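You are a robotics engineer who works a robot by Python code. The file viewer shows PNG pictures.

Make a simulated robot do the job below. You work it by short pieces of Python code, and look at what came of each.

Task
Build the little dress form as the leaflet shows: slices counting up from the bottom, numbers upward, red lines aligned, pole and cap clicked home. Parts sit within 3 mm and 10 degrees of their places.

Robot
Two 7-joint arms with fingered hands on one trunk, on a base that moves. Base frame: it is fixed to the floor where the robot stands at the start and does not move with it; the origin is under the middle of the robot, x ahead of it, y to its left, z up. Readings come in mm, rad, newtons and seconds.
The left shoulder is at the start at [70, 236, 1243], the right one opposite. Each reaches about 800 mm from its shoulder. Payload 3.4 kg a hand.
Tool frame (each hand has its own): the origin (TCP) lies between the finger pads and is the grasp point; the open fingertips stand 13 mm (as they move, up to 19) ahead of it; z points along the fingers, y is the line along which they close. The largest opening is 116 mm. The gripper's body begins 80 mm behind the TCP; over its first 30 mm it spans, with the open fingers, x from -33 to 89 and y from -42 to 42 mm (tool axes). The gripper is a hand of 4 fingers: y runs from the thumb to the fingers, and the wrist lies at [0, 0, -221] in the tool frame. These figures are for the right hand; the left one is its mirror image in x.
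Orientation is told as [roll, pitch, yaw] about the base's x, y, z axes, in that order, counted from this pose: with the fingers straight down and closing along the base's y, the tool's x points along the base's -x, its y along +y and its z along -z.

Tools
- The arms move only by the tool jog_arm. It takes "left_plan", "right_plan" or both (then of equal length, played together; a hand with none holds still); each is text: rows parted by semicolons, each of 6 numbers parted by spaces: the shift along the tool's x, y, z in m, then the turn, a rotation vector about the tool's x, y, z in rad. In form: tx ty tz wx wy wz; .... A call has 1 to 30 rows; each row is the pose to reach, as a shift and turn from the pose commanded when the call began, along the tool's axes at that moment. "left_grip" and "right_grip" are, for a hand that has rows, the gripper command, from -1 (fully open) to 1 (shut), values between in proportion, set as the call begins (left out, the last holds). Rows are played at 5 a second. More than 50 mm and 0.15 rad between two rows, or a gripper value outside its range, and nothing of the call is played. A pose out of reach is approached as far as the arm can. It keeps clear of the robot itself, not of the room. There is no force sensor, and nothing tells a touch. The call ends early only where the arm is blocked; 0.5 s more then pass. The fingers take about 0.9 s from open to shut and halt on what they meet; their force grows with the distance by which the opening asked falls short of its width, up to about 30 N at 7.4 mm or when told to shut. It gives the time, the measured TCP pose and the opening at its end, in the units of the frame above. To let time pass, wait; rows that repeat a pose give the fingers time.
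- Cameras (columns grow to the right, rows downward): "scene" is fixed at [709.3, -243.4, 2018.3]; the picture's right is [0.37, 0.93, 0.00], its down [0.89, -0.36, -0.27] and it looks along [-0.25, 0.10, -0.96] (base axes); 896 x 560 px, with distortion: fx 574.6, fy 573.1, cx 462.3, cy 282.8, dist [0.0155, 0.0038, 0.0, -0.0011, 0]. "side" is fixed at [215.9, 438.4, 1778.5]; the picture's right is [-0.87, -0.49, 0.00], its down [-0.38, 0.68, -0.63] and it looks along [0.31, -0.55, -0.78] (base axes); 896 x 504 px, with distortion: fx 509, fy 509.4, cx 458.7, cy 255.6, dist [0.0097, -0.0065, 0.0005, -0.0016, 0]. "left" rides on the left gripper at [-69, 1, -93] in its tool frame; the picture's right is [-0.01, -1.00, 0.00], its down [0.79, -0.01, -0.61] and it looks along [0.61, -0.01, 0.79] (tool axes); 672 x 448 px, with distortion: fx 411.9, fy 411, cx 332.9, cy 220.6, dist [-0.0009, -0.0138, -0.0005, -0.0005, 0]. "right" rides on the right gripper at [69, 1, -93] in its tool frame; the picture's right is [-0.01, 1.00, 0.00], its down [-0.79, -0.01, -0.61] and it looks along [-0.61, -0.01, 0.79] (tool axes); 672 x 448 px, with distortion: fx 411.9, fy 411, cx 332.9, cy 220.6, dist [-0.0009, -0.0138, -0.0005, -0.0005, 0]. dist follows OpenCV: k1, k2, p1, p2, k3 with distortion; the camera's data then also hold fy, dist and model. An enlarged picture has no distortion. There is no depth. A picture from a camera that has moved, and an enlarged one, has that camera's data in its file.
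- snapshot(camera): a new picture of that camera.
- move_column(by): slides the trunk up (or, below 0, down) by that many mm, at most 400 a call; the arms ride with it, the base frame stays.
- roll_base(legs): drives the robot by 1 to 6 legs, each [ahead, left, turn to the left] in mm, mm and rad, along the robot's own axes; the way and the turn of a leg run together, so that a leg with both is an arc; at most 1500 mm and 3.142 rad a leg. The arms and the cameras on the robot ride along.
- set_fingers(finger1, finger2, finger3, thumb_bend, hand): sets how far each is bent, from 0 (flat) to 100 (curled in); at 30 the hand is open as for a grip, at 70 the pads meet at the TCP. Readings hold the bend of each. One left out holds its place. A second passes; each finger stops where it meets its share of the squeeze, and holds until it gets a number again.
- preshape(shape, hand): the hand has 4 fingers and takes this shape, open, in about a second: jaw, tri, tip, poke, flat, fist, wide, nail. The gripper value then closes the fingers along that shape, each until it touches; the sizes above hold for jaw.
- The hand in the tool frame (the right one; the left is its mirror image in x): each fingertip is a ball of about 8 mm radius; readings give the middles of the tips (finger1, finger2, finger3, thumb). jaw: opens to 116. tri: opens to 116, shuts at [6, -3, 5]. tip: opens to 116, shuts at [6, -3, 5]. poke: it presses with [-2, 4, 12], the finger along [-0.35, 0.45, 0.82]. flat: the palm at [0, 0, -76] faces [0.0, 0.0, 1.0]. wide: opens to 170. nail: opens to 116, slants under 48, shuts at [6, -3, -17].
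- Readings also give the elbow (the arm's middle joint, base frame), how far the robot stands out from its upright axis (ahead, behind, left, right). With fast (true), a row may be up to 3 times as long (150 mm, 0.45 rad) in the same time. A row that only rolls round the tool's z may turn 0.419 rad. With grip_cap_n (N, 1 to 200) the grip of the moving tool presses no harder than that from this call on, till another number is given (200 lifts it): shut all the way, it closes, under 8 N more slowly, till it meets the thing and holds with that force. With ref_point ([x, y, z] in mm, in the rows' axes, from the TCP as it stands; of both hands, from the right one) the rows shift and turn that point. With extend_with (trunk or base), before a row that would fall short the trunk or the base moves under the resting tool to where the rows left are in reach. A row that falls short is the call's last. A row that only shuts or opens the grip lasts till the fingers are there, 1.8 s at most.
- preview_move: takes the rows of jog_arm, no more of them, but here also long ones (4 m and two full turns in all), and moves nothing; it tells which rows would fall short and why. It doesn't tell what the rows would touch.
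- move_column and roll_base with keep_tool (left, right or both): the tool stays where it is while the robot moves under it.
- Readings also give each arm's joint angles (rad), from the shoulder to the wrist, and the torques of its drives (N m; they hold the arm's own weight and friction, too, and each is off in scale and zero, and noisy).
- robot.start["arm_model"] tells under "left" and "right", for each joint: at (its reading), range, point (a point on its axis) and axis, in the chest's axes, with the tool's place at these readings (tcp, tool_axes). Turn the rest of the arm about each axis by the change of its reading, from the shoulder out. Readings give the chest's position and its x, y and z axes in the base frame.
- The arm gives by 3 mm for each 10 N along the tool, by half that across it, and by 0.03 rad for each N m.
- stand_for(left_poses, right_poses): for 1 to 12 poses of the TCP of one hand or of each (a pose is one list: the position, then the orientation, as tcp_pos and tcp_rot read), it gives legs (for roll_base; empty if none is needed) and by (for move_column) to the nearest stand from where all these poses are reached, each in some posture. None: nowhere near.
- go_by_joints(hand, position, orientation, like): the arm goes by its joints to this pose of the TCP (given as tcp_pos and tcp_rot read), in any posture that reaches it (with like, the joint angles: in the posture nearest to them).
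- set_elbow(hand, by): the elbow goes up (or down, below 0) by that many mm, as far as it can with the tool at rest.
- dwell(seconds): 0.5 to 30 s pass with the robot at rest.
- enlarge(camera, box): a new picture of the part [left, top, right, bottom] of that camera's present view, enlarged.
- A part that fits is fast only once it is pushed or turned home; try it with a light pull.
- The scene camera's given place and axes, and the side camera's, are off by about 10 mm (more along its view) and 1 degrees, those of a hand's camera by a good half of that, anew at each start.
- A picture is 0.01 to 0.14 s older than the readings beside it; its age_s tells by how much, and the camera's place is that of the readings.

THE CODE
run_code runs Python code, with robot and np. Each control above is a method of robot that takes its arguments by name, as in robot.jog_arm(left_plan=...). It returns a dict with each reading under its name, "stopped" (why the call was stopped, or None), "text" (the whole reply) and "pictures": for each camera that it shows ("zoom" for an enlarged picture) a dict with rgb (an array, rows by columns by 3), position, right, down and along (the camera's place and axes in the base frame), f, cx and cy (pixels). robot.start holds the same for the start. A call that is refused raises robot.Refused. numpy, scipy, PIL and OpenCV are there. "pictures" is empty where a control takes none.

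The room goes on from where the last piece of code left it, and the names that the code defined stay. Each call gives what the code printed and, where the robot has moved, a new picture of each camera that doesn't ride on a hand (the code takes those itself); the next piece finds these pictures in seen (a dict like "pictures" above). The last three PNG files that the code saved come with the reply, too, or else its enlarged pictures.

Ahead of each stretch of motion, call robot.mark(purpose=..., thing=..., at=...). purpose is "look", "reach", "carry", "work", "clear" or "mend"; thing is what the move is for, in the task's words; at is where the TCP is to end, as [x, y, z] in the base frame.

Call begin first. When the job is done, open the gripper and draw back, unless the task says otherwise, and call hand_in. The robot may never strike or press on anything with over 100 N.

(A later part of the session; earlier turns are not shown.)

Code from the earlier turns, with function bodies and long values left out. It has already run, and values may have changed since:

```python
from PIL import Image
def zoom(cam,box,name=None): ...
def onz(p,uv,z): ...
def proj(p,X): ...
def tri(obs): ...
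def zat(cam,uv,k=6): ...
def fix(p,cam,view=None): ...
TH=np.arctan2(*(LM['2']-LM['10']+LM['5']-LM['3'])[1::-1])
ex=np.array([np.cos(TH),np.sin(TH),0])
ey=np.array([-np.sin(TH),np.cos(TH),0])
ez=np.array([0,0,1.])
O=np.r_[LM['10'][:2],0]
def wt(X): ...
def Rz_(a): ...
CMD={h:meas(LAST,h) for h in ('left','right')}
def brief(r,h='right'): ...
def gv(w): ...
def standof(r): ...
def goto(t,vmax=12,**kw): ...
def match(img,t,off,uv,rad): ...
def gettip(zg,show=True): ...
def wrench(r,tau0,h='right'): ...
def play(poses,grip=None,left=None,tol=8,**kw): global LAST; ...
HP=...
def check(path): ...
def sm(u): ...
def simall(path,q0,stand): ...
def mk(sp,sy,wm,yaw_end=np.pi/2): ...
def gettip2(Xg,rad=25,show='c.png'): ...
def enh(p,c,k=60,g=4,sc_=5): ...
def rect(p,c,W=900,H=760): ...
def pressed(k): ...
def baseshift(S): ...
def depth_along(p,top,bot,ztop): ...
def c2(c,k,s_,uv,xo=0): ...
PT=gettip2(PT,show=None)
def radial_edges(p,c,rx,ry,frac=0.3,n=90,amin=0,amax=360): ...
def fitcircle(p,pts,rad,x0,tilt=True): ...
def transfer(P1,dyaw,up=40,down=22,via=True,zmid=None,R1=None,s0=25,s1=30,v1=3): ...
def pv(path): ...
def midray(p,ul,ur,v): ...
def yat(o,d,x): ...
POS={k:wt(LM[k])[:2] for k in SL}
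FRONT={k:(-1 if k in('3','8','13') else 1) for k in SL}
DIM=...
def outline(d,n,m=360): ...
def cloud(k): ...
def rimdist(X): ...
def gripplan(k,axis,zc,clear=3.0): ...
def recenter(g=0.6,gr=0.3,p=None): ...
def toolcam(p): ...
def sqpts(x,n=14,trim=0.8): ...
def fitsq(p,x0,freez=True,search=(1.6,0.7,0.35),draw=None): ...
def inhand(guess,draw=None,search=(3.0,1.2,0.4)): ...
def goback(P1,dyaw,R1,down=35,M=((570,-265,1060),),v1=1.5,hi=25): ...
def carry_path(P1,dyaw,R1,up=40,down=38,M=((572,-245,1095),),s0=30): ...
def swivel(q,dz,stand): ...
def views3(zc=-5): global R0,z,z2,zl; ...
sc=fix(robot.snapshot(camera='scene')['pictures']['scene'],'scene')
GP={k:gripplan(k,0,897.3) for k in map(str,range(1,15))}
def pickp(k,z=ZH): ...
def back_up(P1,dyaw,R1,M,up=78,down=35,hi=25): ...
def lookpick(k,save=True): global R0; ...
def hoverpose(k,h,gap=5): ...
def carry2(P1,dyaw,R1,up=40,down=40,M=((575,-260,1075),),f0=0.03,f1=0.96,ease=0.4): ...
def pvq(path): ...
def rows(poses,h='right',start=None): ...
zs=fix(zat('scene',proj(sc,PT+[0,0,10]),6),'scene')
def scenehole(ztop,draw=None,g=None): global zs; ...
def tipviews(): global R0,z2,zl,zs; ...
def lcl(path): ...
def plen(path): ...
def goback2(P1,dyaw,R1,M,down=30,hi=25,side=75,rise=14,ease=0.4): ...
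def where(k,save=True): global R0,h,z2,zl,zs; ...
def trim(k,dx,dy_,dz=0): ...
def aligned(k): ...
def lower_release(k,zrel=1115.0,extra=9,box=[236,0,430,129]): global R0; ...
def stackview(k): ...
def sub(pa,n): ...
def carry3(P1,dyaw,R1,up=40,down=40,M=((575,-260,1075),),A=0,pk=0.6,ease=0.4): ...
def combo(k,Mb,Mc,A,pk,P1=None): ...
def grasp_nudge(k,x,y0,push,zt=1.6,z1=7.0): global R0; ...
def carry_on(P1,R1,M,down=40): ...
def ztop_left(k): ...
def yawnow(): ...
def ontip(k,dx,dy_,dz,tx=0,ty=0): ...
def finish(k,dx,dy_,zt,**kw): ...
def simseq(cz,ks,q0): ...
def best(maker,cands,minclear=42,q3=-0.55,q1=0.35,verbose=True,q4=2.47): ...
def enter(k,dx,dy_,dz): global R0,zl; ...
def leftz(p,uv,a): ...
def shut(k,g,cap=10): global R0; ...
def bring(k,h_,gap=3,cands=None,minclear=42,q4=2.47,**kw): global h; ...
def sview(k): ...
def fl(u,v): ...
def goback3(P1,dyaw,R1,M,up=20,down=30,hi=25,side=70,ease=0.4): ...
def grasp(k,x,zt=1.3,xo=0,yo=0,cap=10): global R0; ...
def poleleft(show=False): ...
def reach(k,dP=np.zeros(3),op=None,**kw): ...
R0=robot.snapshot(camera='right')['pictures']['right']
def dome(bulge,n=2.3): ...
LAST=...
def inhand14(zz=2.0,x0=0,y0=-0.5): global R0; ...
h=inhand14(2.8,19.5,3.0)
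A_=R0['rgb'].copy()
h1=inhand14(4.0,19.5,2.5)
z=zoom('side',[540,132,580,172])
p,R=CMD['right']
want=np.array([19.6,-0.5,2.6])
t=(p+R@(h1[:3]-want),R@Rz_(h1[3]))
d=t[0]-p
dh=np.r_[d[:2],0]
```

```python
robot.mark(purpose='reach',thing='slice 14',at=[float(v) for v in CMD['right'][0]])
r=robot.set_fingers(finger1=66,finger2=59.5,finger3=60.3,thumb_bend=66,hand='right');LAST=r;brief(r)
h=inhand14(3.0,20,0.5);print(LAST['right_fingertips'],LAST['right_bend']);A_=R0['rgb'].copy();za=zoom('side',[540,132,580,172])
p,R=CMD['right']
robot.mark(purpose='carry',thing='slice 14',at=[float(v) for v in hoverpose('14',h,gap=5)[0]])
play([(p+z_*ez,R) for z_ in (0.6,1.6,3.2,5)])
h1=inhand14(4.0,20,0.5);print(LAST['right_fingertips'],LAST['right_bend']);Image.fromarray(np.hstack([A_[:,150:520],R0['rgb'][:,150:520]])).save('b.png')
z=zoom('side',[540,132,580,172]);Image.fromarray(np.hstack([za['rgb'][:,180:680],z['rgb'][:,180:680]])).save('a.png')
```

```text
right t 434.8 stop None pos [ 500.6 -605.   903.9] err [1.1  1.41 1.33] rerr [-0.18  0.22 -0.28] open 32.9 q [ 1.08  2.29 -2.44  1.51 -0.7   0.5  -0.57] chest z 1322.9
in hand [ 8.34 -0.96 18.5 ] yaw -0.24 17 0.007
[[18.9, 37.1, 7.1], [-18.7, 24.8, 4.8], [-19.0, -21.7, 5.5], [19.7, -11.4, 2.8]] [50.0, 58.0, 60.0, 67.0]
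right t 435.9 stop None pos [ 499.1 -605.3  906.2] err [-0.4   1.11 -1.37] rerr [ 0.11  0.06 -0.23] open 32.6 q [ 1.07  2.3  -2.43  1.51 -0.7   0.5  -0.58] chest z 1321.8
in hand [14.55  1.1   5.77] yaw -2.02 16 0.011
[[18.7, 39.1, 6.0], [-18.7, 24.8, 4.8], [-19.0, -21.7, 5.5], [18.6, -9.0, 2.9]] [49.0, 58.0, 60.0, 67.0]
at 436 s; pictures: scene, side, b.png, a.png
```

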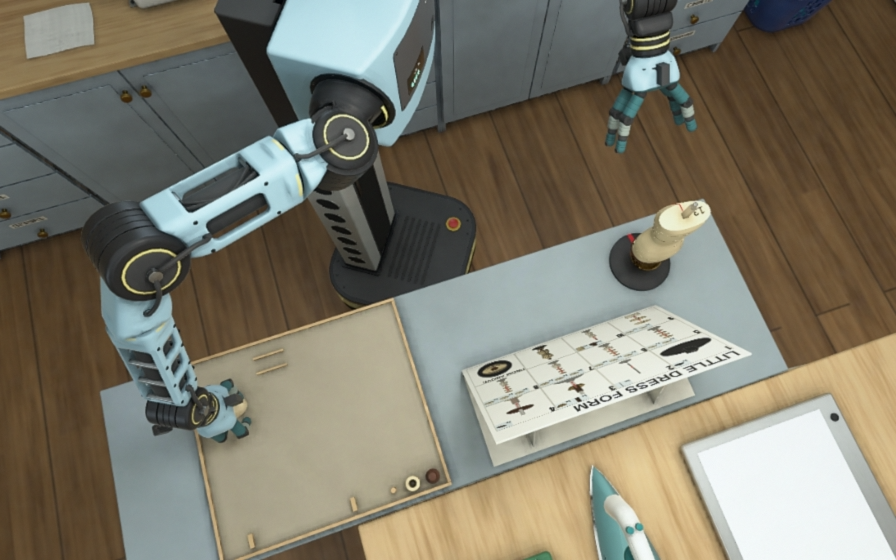

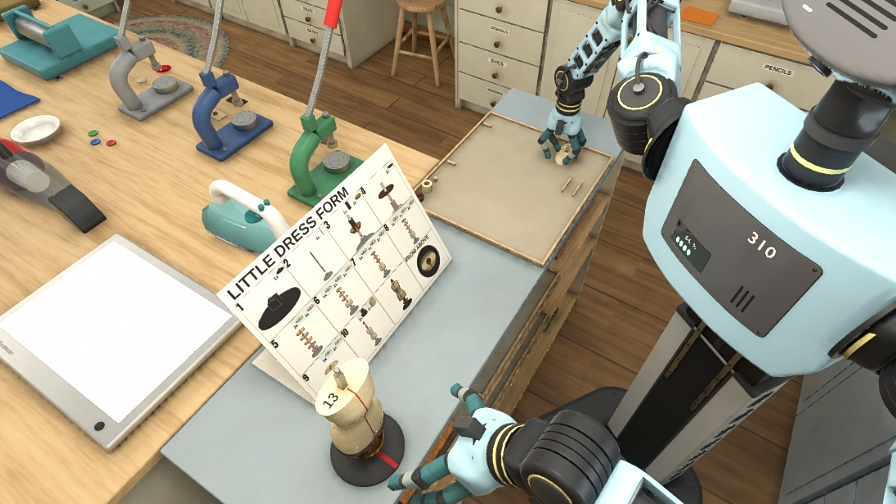

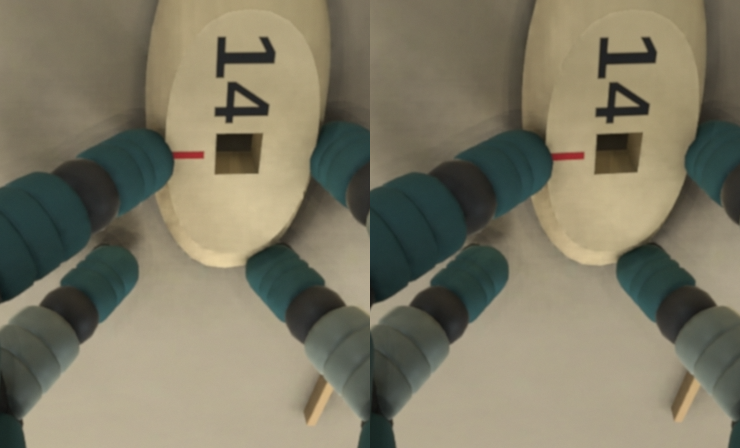

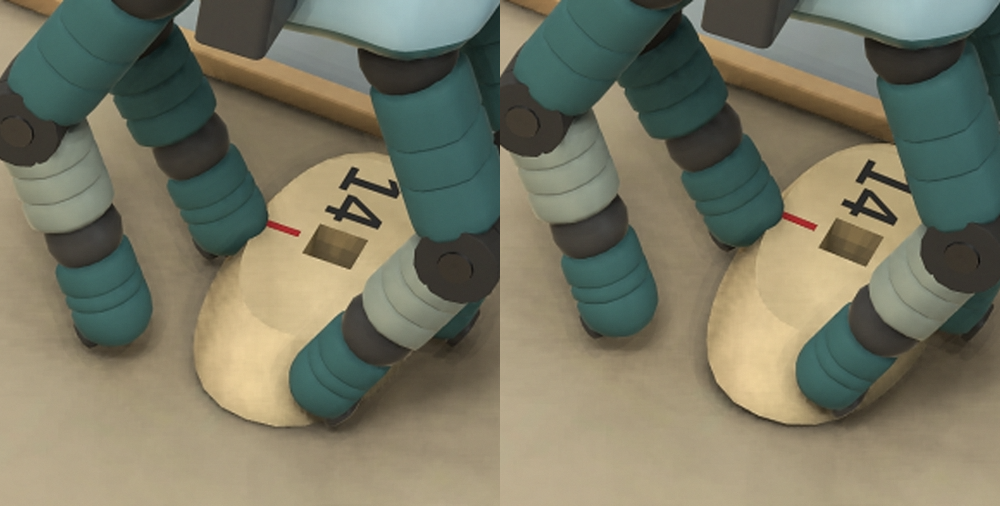

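```python
tc=toolcam(R0);g=onz(tc,(397,153),3.5);print(g)
h1=inhand14(3.5,g[0],g[1])
full=dict(R0);full['rgb']=A_;tcA=toolcam(full)
for im,uv in ((tcA,(387,153)),(tc,(397,153))):
    g=onz(im,uv,3.5);x_,n,e=fitsq(im,np.r_[g,-0.03],search=(1.5,0.9,0.6));print(x_,n,e)
z=zat('right',(400,170),2.2);Image.fromarray(z['rgb']).save('b.png')
z=zoom('scene',[208,392,272,440]);Image.fromarray(z['rgb']).save('c.png')
```

```text
[20.91 13.86  3.5 ]
in hand [19.46 14.41  5.85] yaw 0.13 56 0.029
[20.48 11.74  3.96 -0.  ] 56 0.013710375492842394
[20.11 14.2   4.84 -0.02] 56 0.044034745544813986
at 436 s; pictures: b.png, c.png
```

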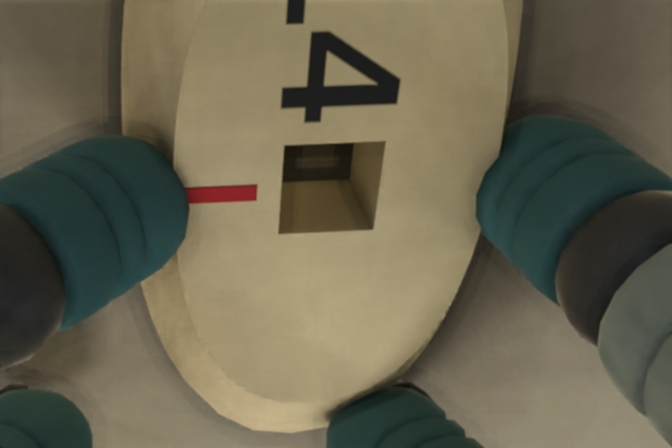

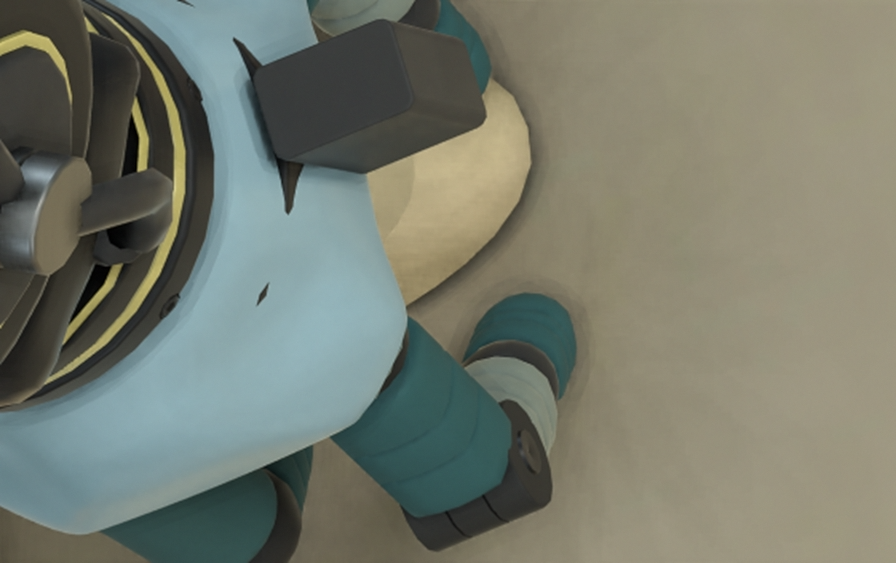

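```python
p,R=CMD['right'];d=R@np.array([0.3,14.7,0]);t=(p+d-3.5*ez,R)
robot.mark(purpose='mend',thing='slice 14',at=[float(v) for v in t[0]])
play([(p-2*ez+0.1*d,R),(p-3*ez+0.55*d,R),t],grip=gv(66))
x=inhand14(4.0,19.6,-0.5);print(LAST['right_fingertips']);assert abs(x[1])<6 and abs(x[0]-19.6)<5
p,R=CMD['right'];want=np.array([19.5,-0.5,2.0]);t=(p+R@(x[:3]-want),R@Rz_(x[3]))
play([(t[0]+1.6*ez,t[1]),(t[0]+1.6*ez,t[1]),(t[0]+0.8*ez,t[1]),t],grip=gv(45))
x=inhand14(2.2,19.6,-0.5);print(LAST['right_fingertips'],LAST['right_bend']);Image.fromarray(R0['rgb']).save('b.png')
```

```text
right t 437.1 stop None pos [ 484.  -606.1  902.3] err [-0.82  1.08 -1.77] rerr [ 0.12 -0.05 -0.23] open 73.2 q [ 1.09  2.33 -2.46  1.54 -0.71  0.47 -0.6 ] chest z 1321.9
in hand [19.34  1.5   3.1 ] yaw 0.46 33 0.002
[[19.2, 63.7, 4.3], [-19.1, 40.5, 5.2], [-19.0, -40.0, 4.5], [18.5, -41.0, 5.1]]
right t 438.7 stop None pos [ 481.4 -604.4  901. ] err [-1.42  2.69 -1.98] rerr [ 0.12 -0.05  0.23] open 44.7 q [ 1.08  2.33 -2.46  1.55 -0.71  0.47 -0.6 ] chest z 1321.9
in hand [20.4   1.26  2.6 ] yaw 0.38 56 0.004
[[18.9, 31.8, 4.6], [-19.1, 29.9, 4.3], [-18.7, -30.2, 5.0], [19.2, -31.6, 4.4]] [54.0, 55.0, 55.0, 55.0]
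at 439 s; pictures: scene, side, b.png
```

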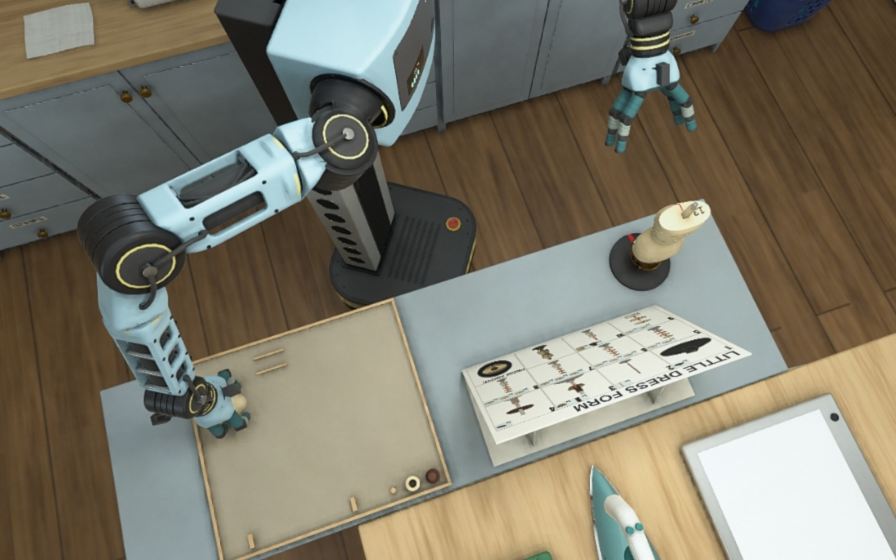

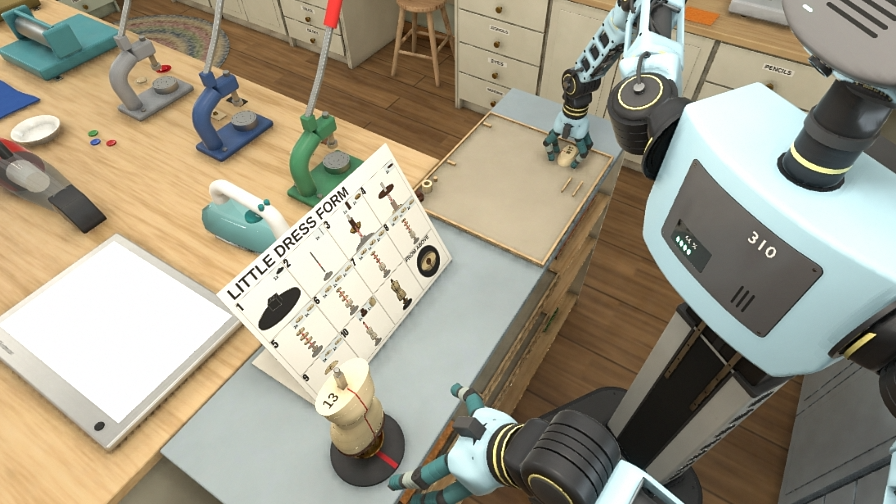

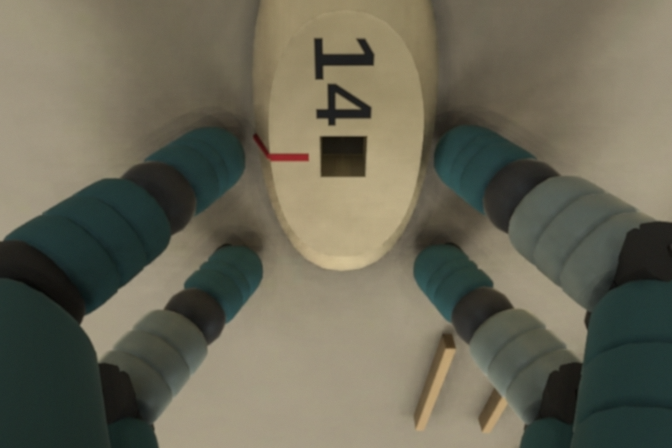

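```python
robot.mark(purpose='reach',thing='slice 14',at=[float(v) for v in CMD['right'][0]])
r=robot.set_fingers(finger1=66,finger2=58.2,finger3=60.3,thumb_bend=59.0,hand='right');LAST=r;brief(r)
h=inhand14(3.0,20,1.0);print(LAST['right_fingertips'],LAST['right_bend']);A_=R0['rgb'].copy();za=zoom('side',[545,135,585,175])
assert h[2]<4.5
p,R=CMD['right']
robot.mark(purpose='carry',thing='slice 14',at=[float(v) for v in hoverpose('14',h,gap=5)[0]])
play([(p+z_*ez,R) for z_ in (0.7,2,4.5,8)])
h1=inhand14(4.0,20,h[1]);print(LAST['right_fingertips'],LAST['right_bend']);Image.fromarray(np.hstack([A_[:,150:520],R0['rgb'][:,150:520]])).save('b.png')
z=zoom('side',[545,135,585,175]);Image.fromarray(np.hstack([za['rgb'][:,230:730],z['rgb'][:,230:730]])).save('a.png')
```

```text
right t 439.8 stop None pos [ 481.7 -605.   903. ] err [-1.12  2.09  0.02] rerr [-0.    0.17  0.23] open 34.8 q [ 1.08  2.33 -2.46  1.55 -0.71  0.47 -0.59] chest z 1321.9
in hand [20.28  0.14  3.45] yaw -0.73 56 0.015
[[18.9, 26.1, 7.5], [-19.0, 25.8, 5.3], [-19.3, -22.3, 5.2], [18.1, -24.0, 5.6]] [57.0, 58.0, 60.0, 59.0]
right t 441.0 stop None pos [ 482.2 -606.   910.6] err [-0.62  1.09 -0.38] rerr [0.11 0.06 0.23] open 34.7 q [ 1.05  2.35 -2.43  1.57 -0.71  0.47 -0.6 ] chest z 1321.9
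in hand [20.29  1.97  3.86] yaw -2.01 56 0.03
[[19.0, 26.6, 6.6], [-19.0, 25.8, 5.3], [-19.3, -22.3, 5.2], [17.9, -22.0, 5.3]] [56.0, 58.0, 60.0, 60.0]
at 441 s; pictures: scene, side, b.png, a.png
```

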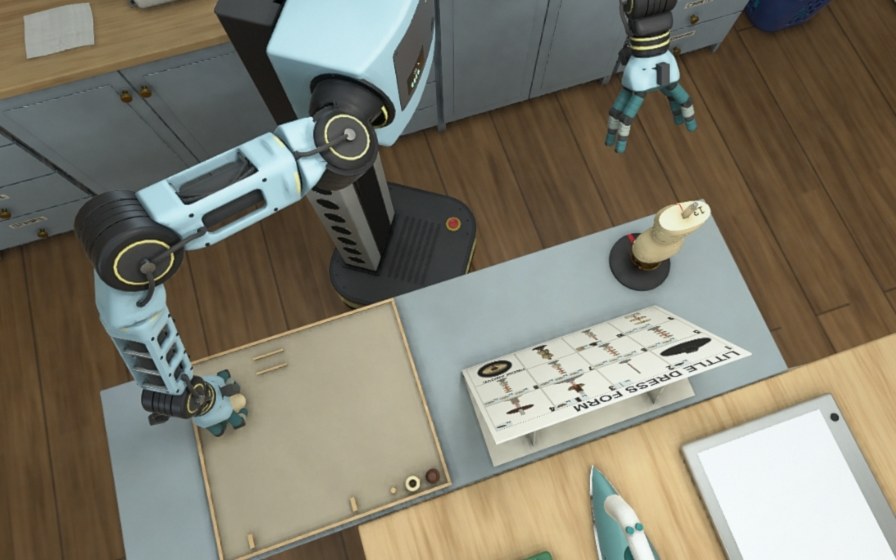

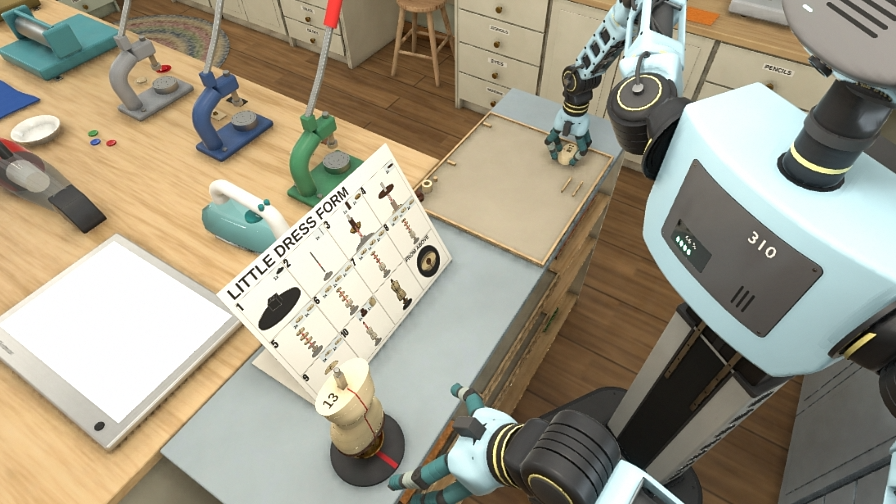

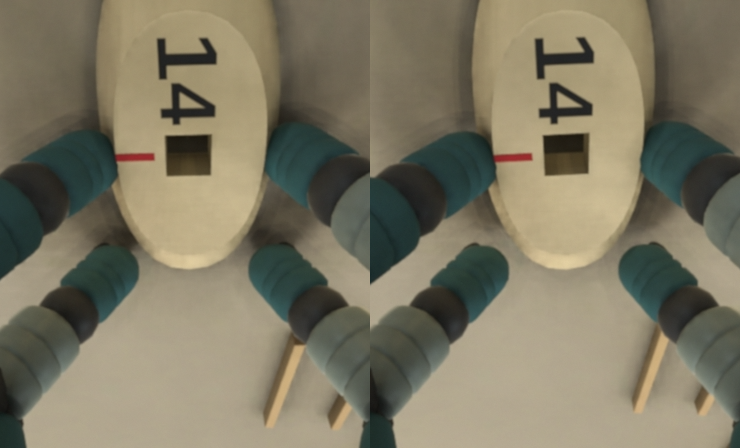

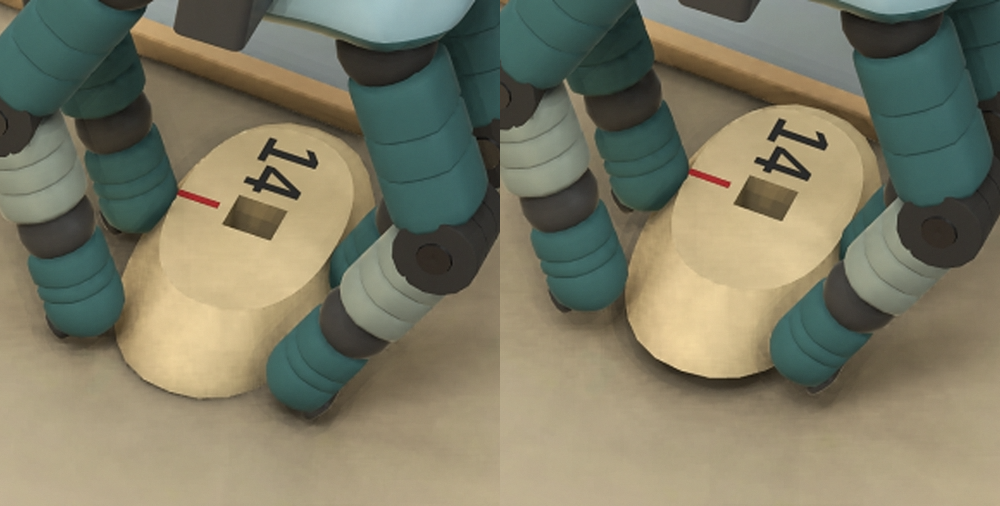

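```python
p,R=CMD['right']
play([(p+z_*ez,R) for z_ in (2,6,11,16,20,22)])
h2=inhand14(4.0,20.3,2.0);print(LAST['right_fingertips'],LAST['right_bend']);Image.fromarray(np.hstack([A_[:,150:520],R0['rgb'][:,150:520]])).save('b.png')
```

```text
right t 442.6 stop None pos [ 482.5 -605.9  931.6] err [-0.32  1.19 -1.38] rerr [ 0.12 -0.05  0.23] open 34.3 q [ 0.98  2.39 -2.37  1.62 -0.7   0.5  -0.59] chest z 1321.9
in hand [20.33  1.97  3.87] yaw -1.97 56 0.031
[[19.0, 26.6, 6.6], [-19.0, 25.8, 5.3], [-19.3, -22.3, 5.2], [17.9, -22.0, 5.3]] [56.0, 58.0, 60.0, 60.0]
at 443 s; pictures: scene, side, b.png
```

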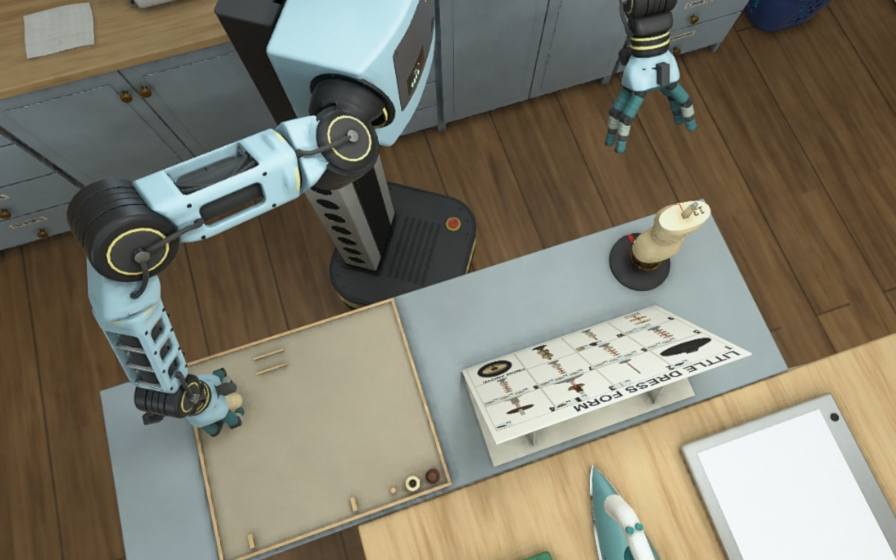

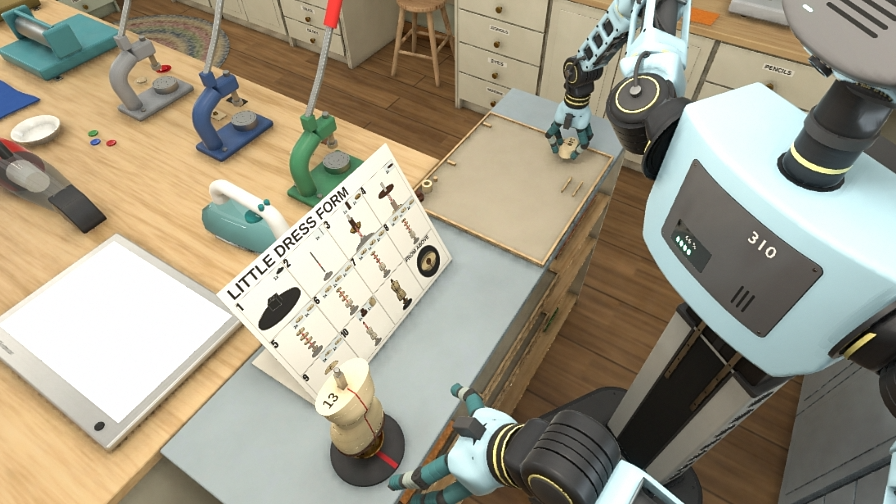

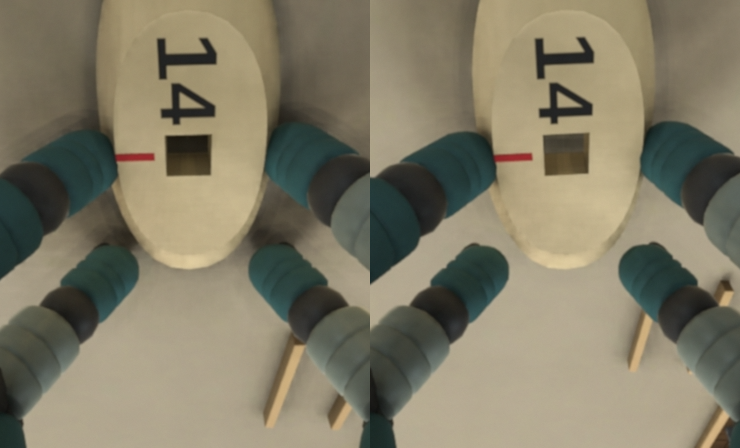

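```python
inhand_w,scenehole_w=inhand,scenehole
def inhand(guess,draw=None,search=None):
    x=inhand14(guess[2],guess[0],guess[1])
    z=toolcam(zat('right',proj(toolcam(R0),x[:3]),4.5));x,n,e=fitsq(z,x,search=(0.7,0.35),draw=draw);return x
def scenehole(ztop,draw=None,g=None):
    global zs
    zs=fix(zat('scene',proj(sc,PT+[0,0,10]),6),'scene');b=None
    for a_ in np.arange(-4,4.1,1.0):
        for b_ in np.arange(-4,4.1,1.0):
            try: x,n,e=fitsq(zs,np.r_[(PT+a_*ex+b_*ey)[:2],ztop,TH],freez=False,search=(1.2,0.8,0.5))
            except Exception: continue
            if b is None or (n,-e)>b[0]: b=((n,-e),x)
    x,n,e=fitsq(zs,b[1],freez=False,search=(0.8,0.5),draw=draw)
    print('scene hole ex %.2f ey %.2f yaw %.2f'%((x[:3]-PT)@ex,(x[:3]-PT)@ey,np.degrees(x[3]-TH)),n,round(e,3));return x
h2[3]=np.radians(-1.4)
w,pr=bring('14',h2,gap=6,up=12);print(LAST['right_fingertips'])
```

```text
Traceback (most recent call last):
  File "code203", line 16, in <module>
    w,pr=bring('14',h2,gap=6,up=12);print(LAST['right_fingertips'])
         ~~~~~^^^^^^^^^^^^^^^^^^^^^
  File "code168", line 10, in bring
    path=best(lambda M:carry2(P1,dy,R1,M=M,**kw),cands or CM,minclear=minclear,q4=q4)
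  File "code152", line 11, in best
    sco,ln,c,M,pa,Q=fb;ok,_,txt=pvq(pa)
    ^^^^^^^^^^^^^^^
TypeError: cannot unpack non-iterable NoneType object
at 443 s; pictures: none, as the robot has not moved
```

```python
P1,dy,R1=hoverpose('14',h2,gap=6);print(P1,dy)
st=standof(LAST)
for M in [((560,-280,1020),),((585,-330,1000),),((610,-400,1000),),((580,-480,960),(580,-270,1010))]:
  for f1 in (0.96,0.75):
    pb=carry2(P1,dy,R1,M=M,up=12,f1=f1);Q,E=simall(pb,LAST['right_joint angles'],st)
    print(M,f1,len(pb),round(lcl(pb)),'q1min %.2f q3max %.2f q4max %.2f E %.1f'%(Q[:,0].min(),Q[:,2].max(),Q[:,3].max(),E.max()),pvq(pb)[2][:70])
```

```text
[ 496.87  239.4  1199.98] 180
((560, -280, 1020),) 0.96 28 71 q1min -1.14 q3max 1.33 q4max 2.38 E 63.5 every row is in reach
right fingertips at the last pose, as now bent (
((560, -280, 1020),) 0.75 32 75 q1min -1.14 q3max 1.33 q4max 2.38 E 63.6 every row is in reach
right fingertips at the last pose, as now bent (
((585, -330, 1000),) 0.96 28 54 q1min -1.14 q3max 1.33 q4max 2.31 E 63.5 every row is in reach
right fingertips at the last pose, as now bent (
((585, -330, 1000),) 0.75 32 57 q1min -1.14 q3max 1.33 q4max 2.31 E 63.6 every row is in reach
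right fingertips at the last pose, as now bent (
((610, -400, 1000),) 0.96 28 51 q1min -1.14 q3max 1.33 q4max 2.28 E 63.5 every row is in reach
right fingertips at the last pose, as now bent (
((610, -400, 1000),) 0.75 32 56 q1min -1.14 q3max 1.33 q4max 2.28 E 63.6 every row is in reach
right fingertips at the last pose, as now bent (
((580, -480, 960), (580, -270, 1010)) 0.96 28 45 q1min -1.14 q3max 1.33 q4max 2.29 E 63.5 every row is in reach
right fingertips at the last pose, as now bent (
((580, -480, 960), (580, -270, 1010)) 0.75 32 49 q1min 0.35 q3max -0.46 q4max 2.29 E 0.0 every row is in reach
right fingertips at the last pose, as now bent (
at 443 s; pictures: scene, side
```

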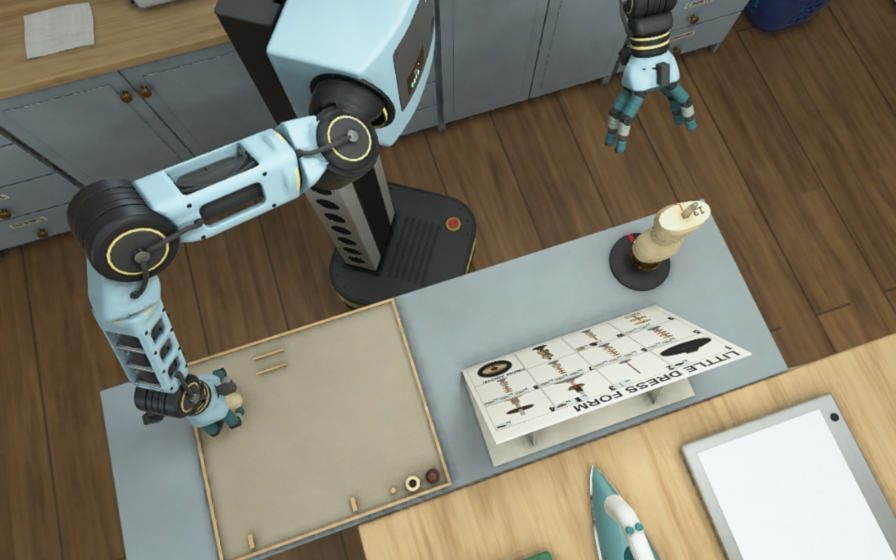

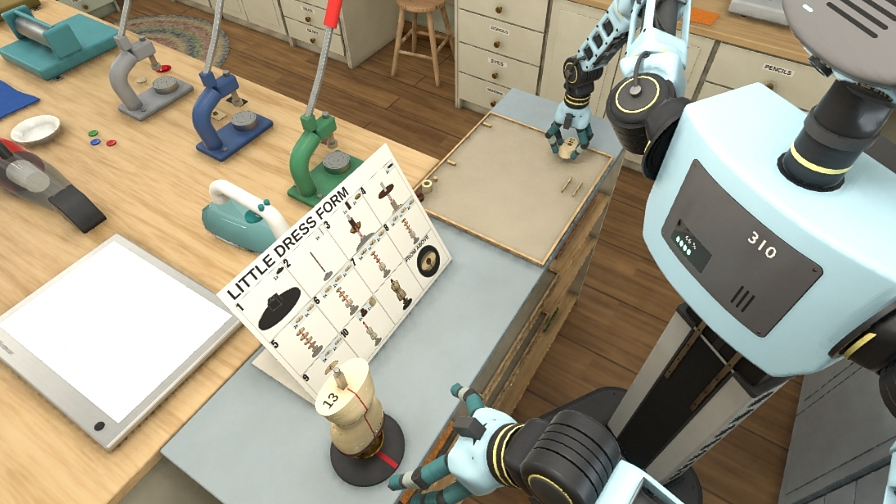

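```python
for dz in (-10,-20,-40):
    q,got=swivel(LAST['right_joint angles'],dz,st)
    for M in [((560,-280,1020),),((585,-330,1000),),((580,-480,960),(580,-270,1010))]:
        pb=carry2(P1,dy,R1,M=M,up=12);Q,E=simall(pb,q,st);print(dz,round(got),q.round(2),M,len(pb),round(lcl(pb)),'q1min %.2f q3max %.2f E %.1f'%(Q[:,0].min(),Q[:,2].max(),E.max()))
```

```text
-10 -10 [ 1.09  2.47 -2.34  1.62 -0.92  0.57 -0.46] ((560, -280, 1020),) 28 71 q1min 0.42 q3max -0.50 E 0.0
-10 -10 [ 1.09  2.47 -2.34  1.62 -0.92  0.57 -0.46] ((585, -330, 1000),) 28 54 q1min 0.53 q3max -0.59 E 0.0
-10 -10 [ 1.09  2.47 -2.34  1.62 -0.92  0.57 -0.46] ((580, -480, 960), (580, -270, 1010)) 28 45 q1min 0.63 q3max -0.75 E 0.0
-20 -20 [ 1.16  2.52 -2.31  1.62 -1.07  0.64 -0.39] ((560, -280, 1020),) 28 71 q1min 0.72 q3max -0.80 E 0.0
-20 -20 [ 1.16  2.52 -2.31  1.62 -1.07  0.64 -0.39] ((585, -330, 1000),) 28 54 q1min 0.76 q3max -0.85 E 0.0
-20 -20 [ 1.16  2.52 -2.31  1.62 -1.07  0.64 -0.39] ((580, -480, 960), (580, -270, 1010)) 28 45 q1min 0.82 q3max -0.96 E 0.0
-40 -22 [ 1.18  2.53 -2.31  1.62 -1.09  0.65 -0.38] ((560, -280, 1020),) 28 71 q1min 0.75 q3max -0.84 E 0.0
-40 -22 [ 1.18  2.53 -2.31  1.62 -1.09  0.65 -0.38] ((585, -330, 1000),) 28 54 q1min 0.79 q3max -0.88 E 0.0
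-40 -22 [ 1.18  2.53 -2.31  1.62 -1.09  0.65 -0.38] ((580, -480, 960), (580, -270, 1010)) 28 45 q1min 0.84 q3max -0.99 E 0.0
at 443 s; pictures: none, as the robot has not moved
```

```python
robot.mark(purpose='carry',thing='slice 14',at=[float(v) for v in P1])
r=robot.set_elbow(hand='right',by=-20);LAST=r;brief(r)
h3=inhand14(4.0,20.3,2.0);assert h3[2]<4.5
w,pr=bring('14',h2,gap=6,up=12);print(LAST['right_fingertips'])
```

```text
right t 443.5 stop None pos [ 482.4 -605.8  932.1] err [-0.42  1.29 -0.88] rerr [0.11 0.06 0.23] open 34.1 q [ 1.14  2.51 -2.32  1.62 -1.03  0.62 -0.41] chest z 1321.6
in hand [20.21  2.    4.2 ] yaw 1078.34 56 0.027
path 28 rows len 932 leaflet 84 ((535, -280, 1015),) score 0.17 q end [ 1.56  0.23 -1.15  0.93 -1.84  1.9  -1.48] every row is in reach
right t 450.2 stop None pos [ 494.   240.  1200.2] err [-2.87  0.6   0.22] rerr [-0.12 -0.05 -0.02] open 27.2 q [ 1.68  0.3  -1.4   0.99 -1.6   1.79 -1.42] chest z 1324.2
in hand [ 28.28   0.88 -11.79] yaw -26.37 13 0.021
Traceback (most recent call last):
  File "code125", line 4, in where
    h=inhand(h,d)
  File "code203", line 4, in inhand
    z=toolcam(zat('right',proj(toolcam(R0),x[:3]),4.5));x,n,e=fitsq(z,x,search=(0.7,0.35),draw=draw);return x
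                                                              ~~~~~^^^^^^^^^^^^^^^^^^^^^^^^^^^^^^^^^
  File "code92", line 31, in fitsq
    E=np.array(E);v=ray(p,E)
                    ~~~^^^^^
  File "code5", line 9, in ray
    n=cv2.undistortPoints(uv[:,None,:],K,d)[:,0,:]
      ~~~~~~~~~~~~~~~~~~~^^^^^^^^^^^^^^^^^^
cv2.error: OpenCV(4.12.0) /io/opencv/modules/core/src/matrix_transform.cpp:181: error: (-215:Assertion failed) _src.dims() <= 2 && esz <= 32 in function 'transpose'
at 450 s; pictures: scene, side, 1177_zoom.png, 1186_zoom.png, 1187_zoom.png
```

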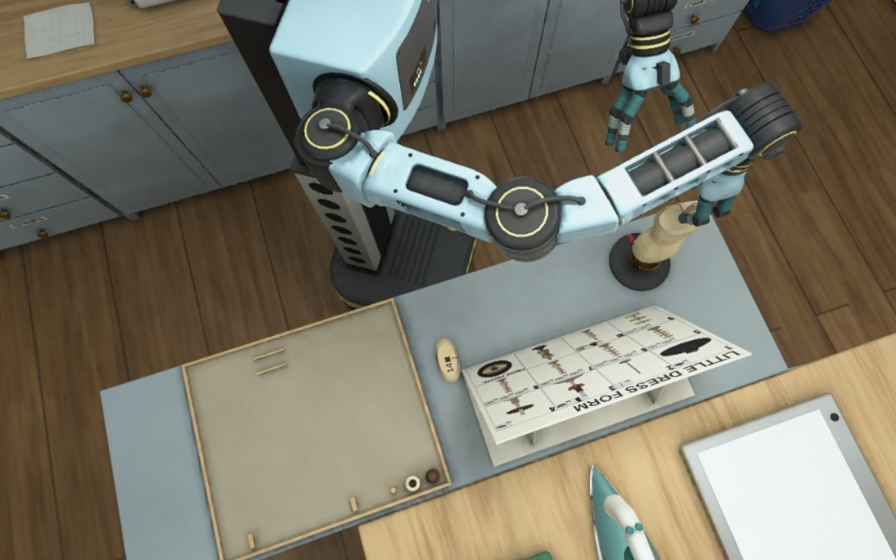

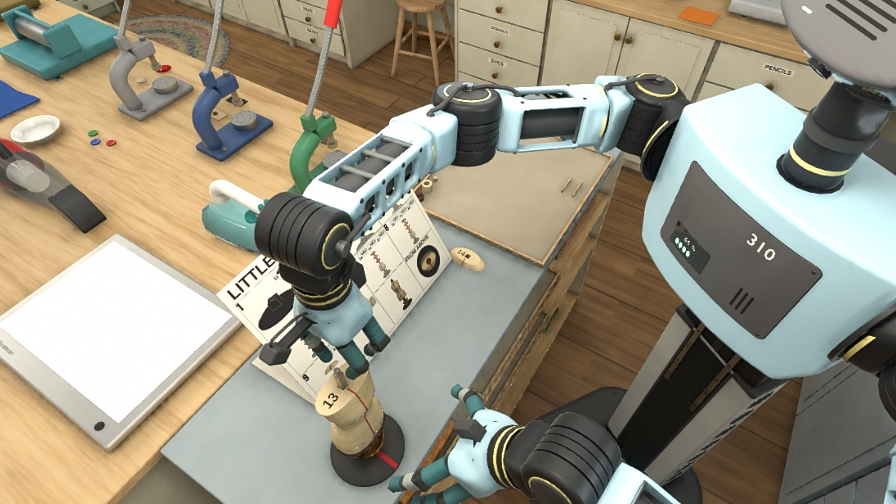

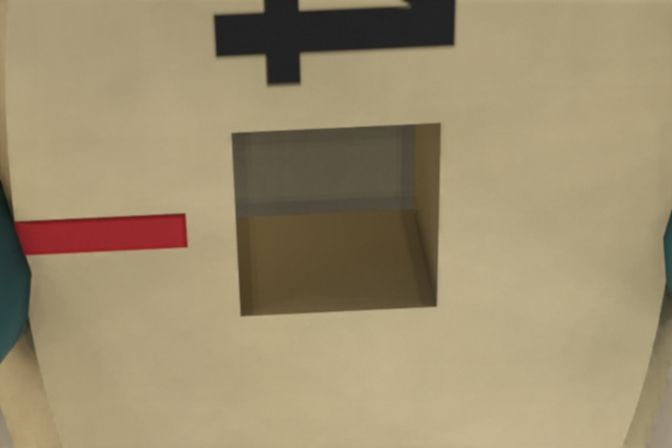

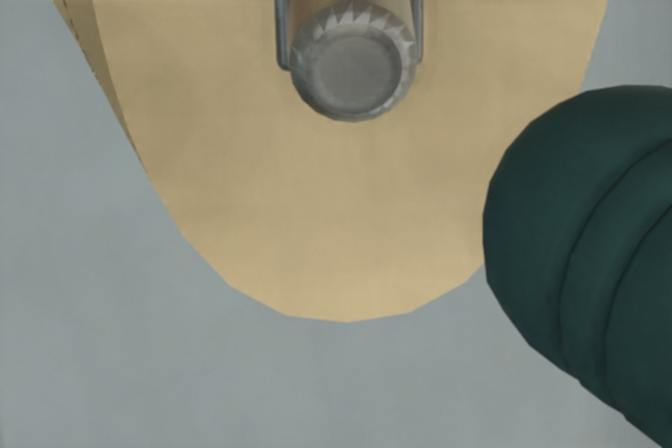

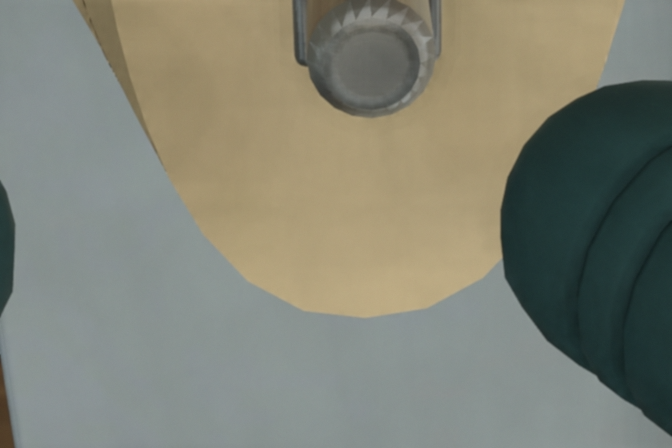

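```python
za=fix(zat('scene',(448,360),6),'scene');zb=fix(zat('side',(468,259),6),'side')
Image.fromarray(za['rgb']).save('a.png');Image.fromarray(zb['rgb']).save('b.png')
zc=fix(zat('scene',(410,488),6),'scene');Image.fromarray(zc['rgb']).save('c.png')
S1=robot.snapshot(camera='scene')['pictures']['scene']
print('leaflet change',np.abs(S1['rgb'][380:450,470:700].astype(float)-sc['rgb'][380:450,470:700]).mean(),LAST['right_fingertips'])
```

```text
leaflet change 1.868385093167702 [[18.6, 17.9, 6.3], [-19.5, 23.8, 5.0], [-19.3, -22.3, 5.2], [18.5, -24.1, 4.1]]
at 450 s; pictures: a.png, b.png, c.png
```

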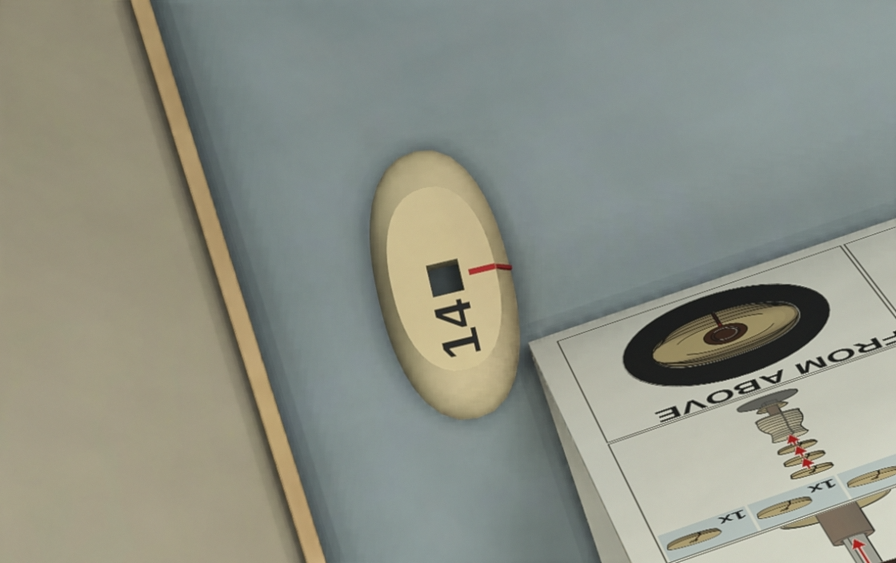

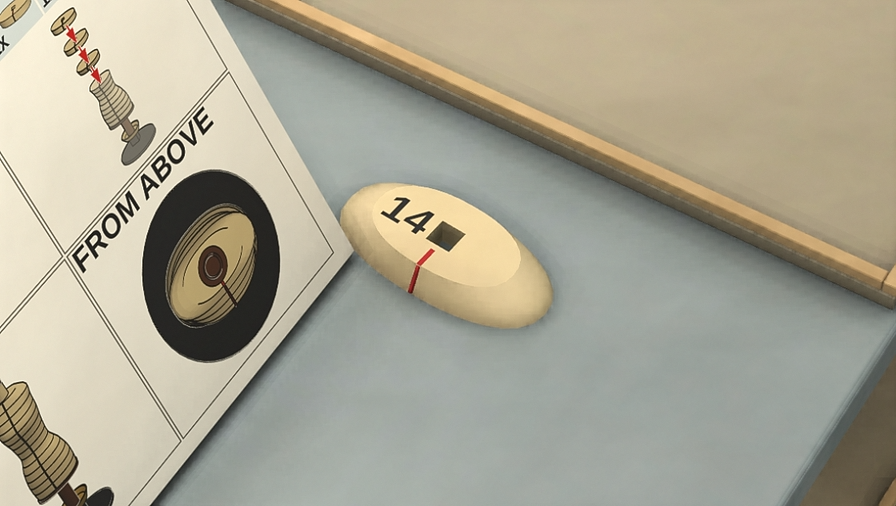

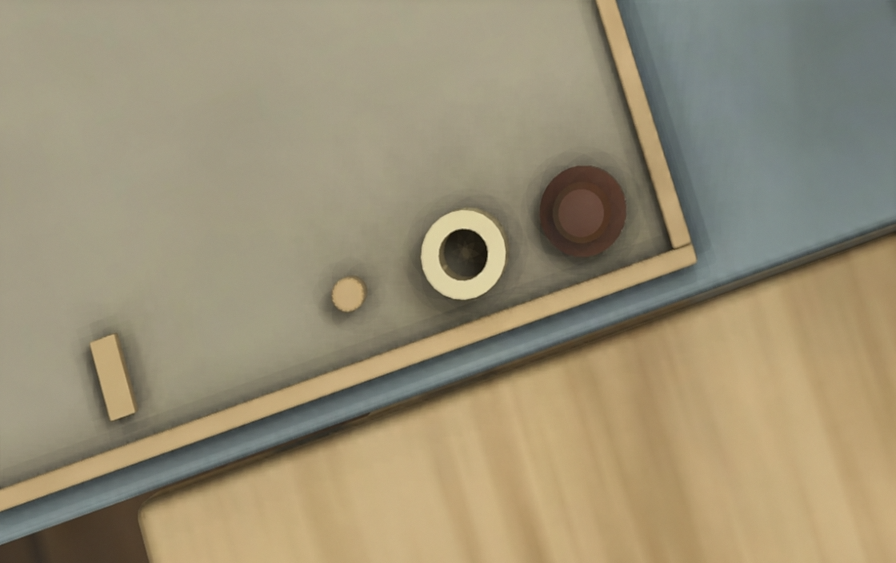

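```python
print(GP.get('14'),POS.get('14'),FRONT.get('14'),DIM.get('14'))
sc=fix(robot.snapshot(camera='scene')['pictures']['scene'],'scene');s=fix(robot.snapshot(camera='side')['pictures']['side'],'side')
Image.fromarray(sc['rgb']).save('a.png');Image.fromarray(s['rgb']).save('b.png')
Image.fromarray(np.hstack([za['rgb'],np.pad(zb['rgb'],((0,za['rgb'].shape[0]-zb['rgb'].shape[0]),(0,0),(0,0)))])).save('c.png')
```

```text
{'off': np.float64(-0.5), 'width': np.float64(35.0), 'open': np.float64(41.8), 'nb': (99, ''), 'rim': np.float64(25.0)} [  81.96 -307.8 ] 1 (16.9, 18, 31.2)
at 450 s; pictures: a.png, b.png, c.png
```

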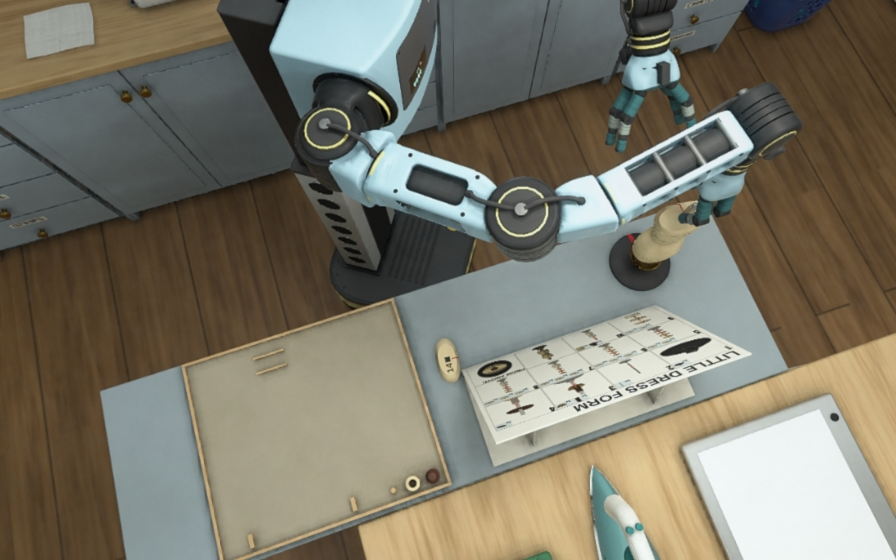

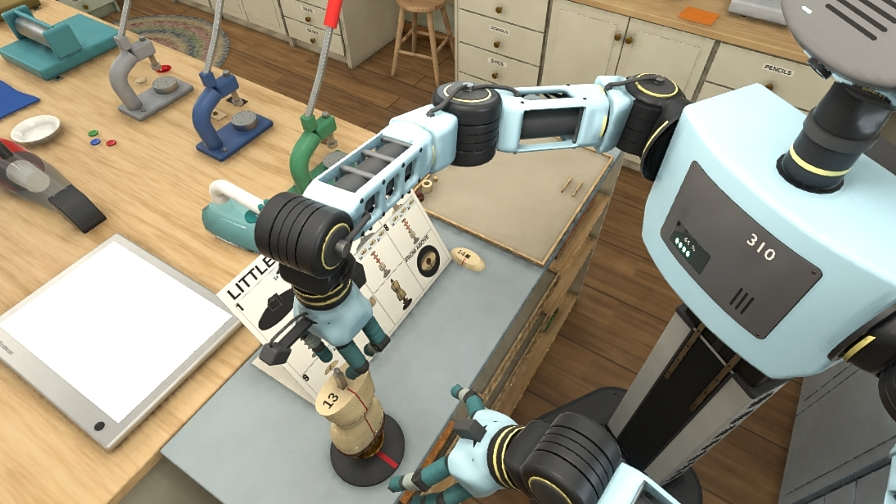

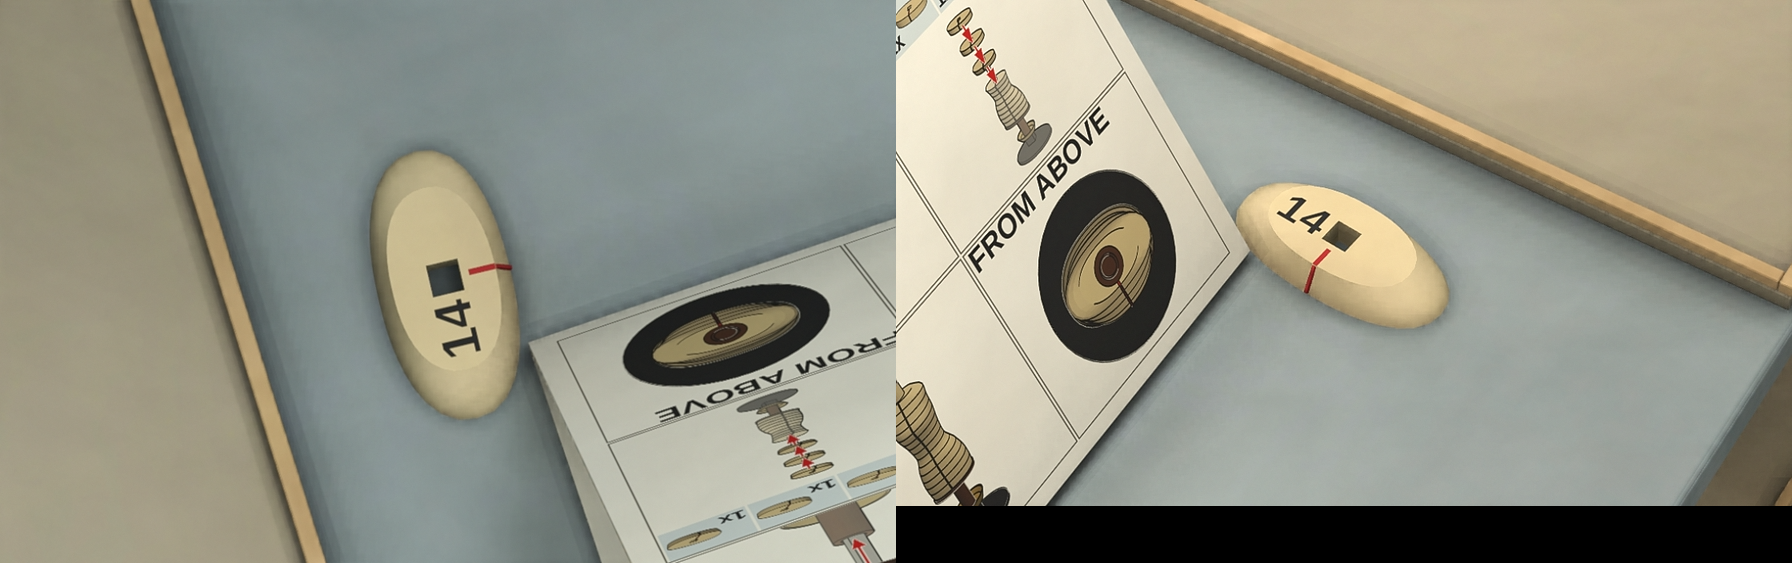

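```python
X14,e=tri([(za,(445,277)),(zb,(446,236))]);print(X14,wt(X14),e)
d=[]
x,n,e=fitsq(za,np.r_[onz(za,(445,277),898.3),TH+0.14],freez=False,draw=d);print(x,wt(x[:3]),np.degrees(x[3]-TH),n,e)
x2,n,e=fitsq(zb,np.r_[onz(zb,(446,236),898.3),TH+0.14],freez=False,draw=d);print(x2,wt(x2[:3]),np.degrees(x2[3]-TH),n,e)
C,e=tri([(za,(528,341)),(zb,(1250-896,251))]);print('leaf corner',wt(C),e)
print('rim',wt(onz(za,(230,300),894.2)),wt(onz(za,(300,500),894.2)))
print('ends',wt(onz(za,(425,151),886)),wt(onz(za,(467,419),886)),'red',wt(onz(za,(512,267),886)))
print(HP.shape,HP.min(0),HP.max(0));print(CMD['right'][0],wt(CMD['right'][0]));print(O,ex,ey)
```

```text
[ 547.45 -190.2   892.34] [106.33 127.15 892.34] [np.float64(0.16818680380718307), np.float64(0.16818680380727144)]
[ 548.61 -190.49  898.3    -0.13] [107.5  126.91 898.3 ] -5.000097196000082 56 0.055451629170570275
[ 545.36 -185.94  898.3    -0.1 ] [104.04 131.31 898.3 ] -3.286960498730253 56 0.10400802030984715
leaf corner [134.49 146.98 885.81] [np.float64(0.008794715634438469), np.float64(0.008794715634282791)]
rim [ 91.46  57.43 894.2 ] [160.88  59.74 894.2 ]
ends [ 62.93 134.4  886.  ] [152.47 119.7  886.  ] red [109.44 149.77 886.  ]
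(12, 3) [ -60.  -62. -221.] [89. 62. 12.]
[ 496.87  239.4  1199.98] [  35.84  553.94 1199.98]
[ 435.33 -312.28    0.  ] [ 1.   -0.05  0.  ] [0.05 1.   0.  ]
at 450 s; pictures: none, as the robot has not moved
```

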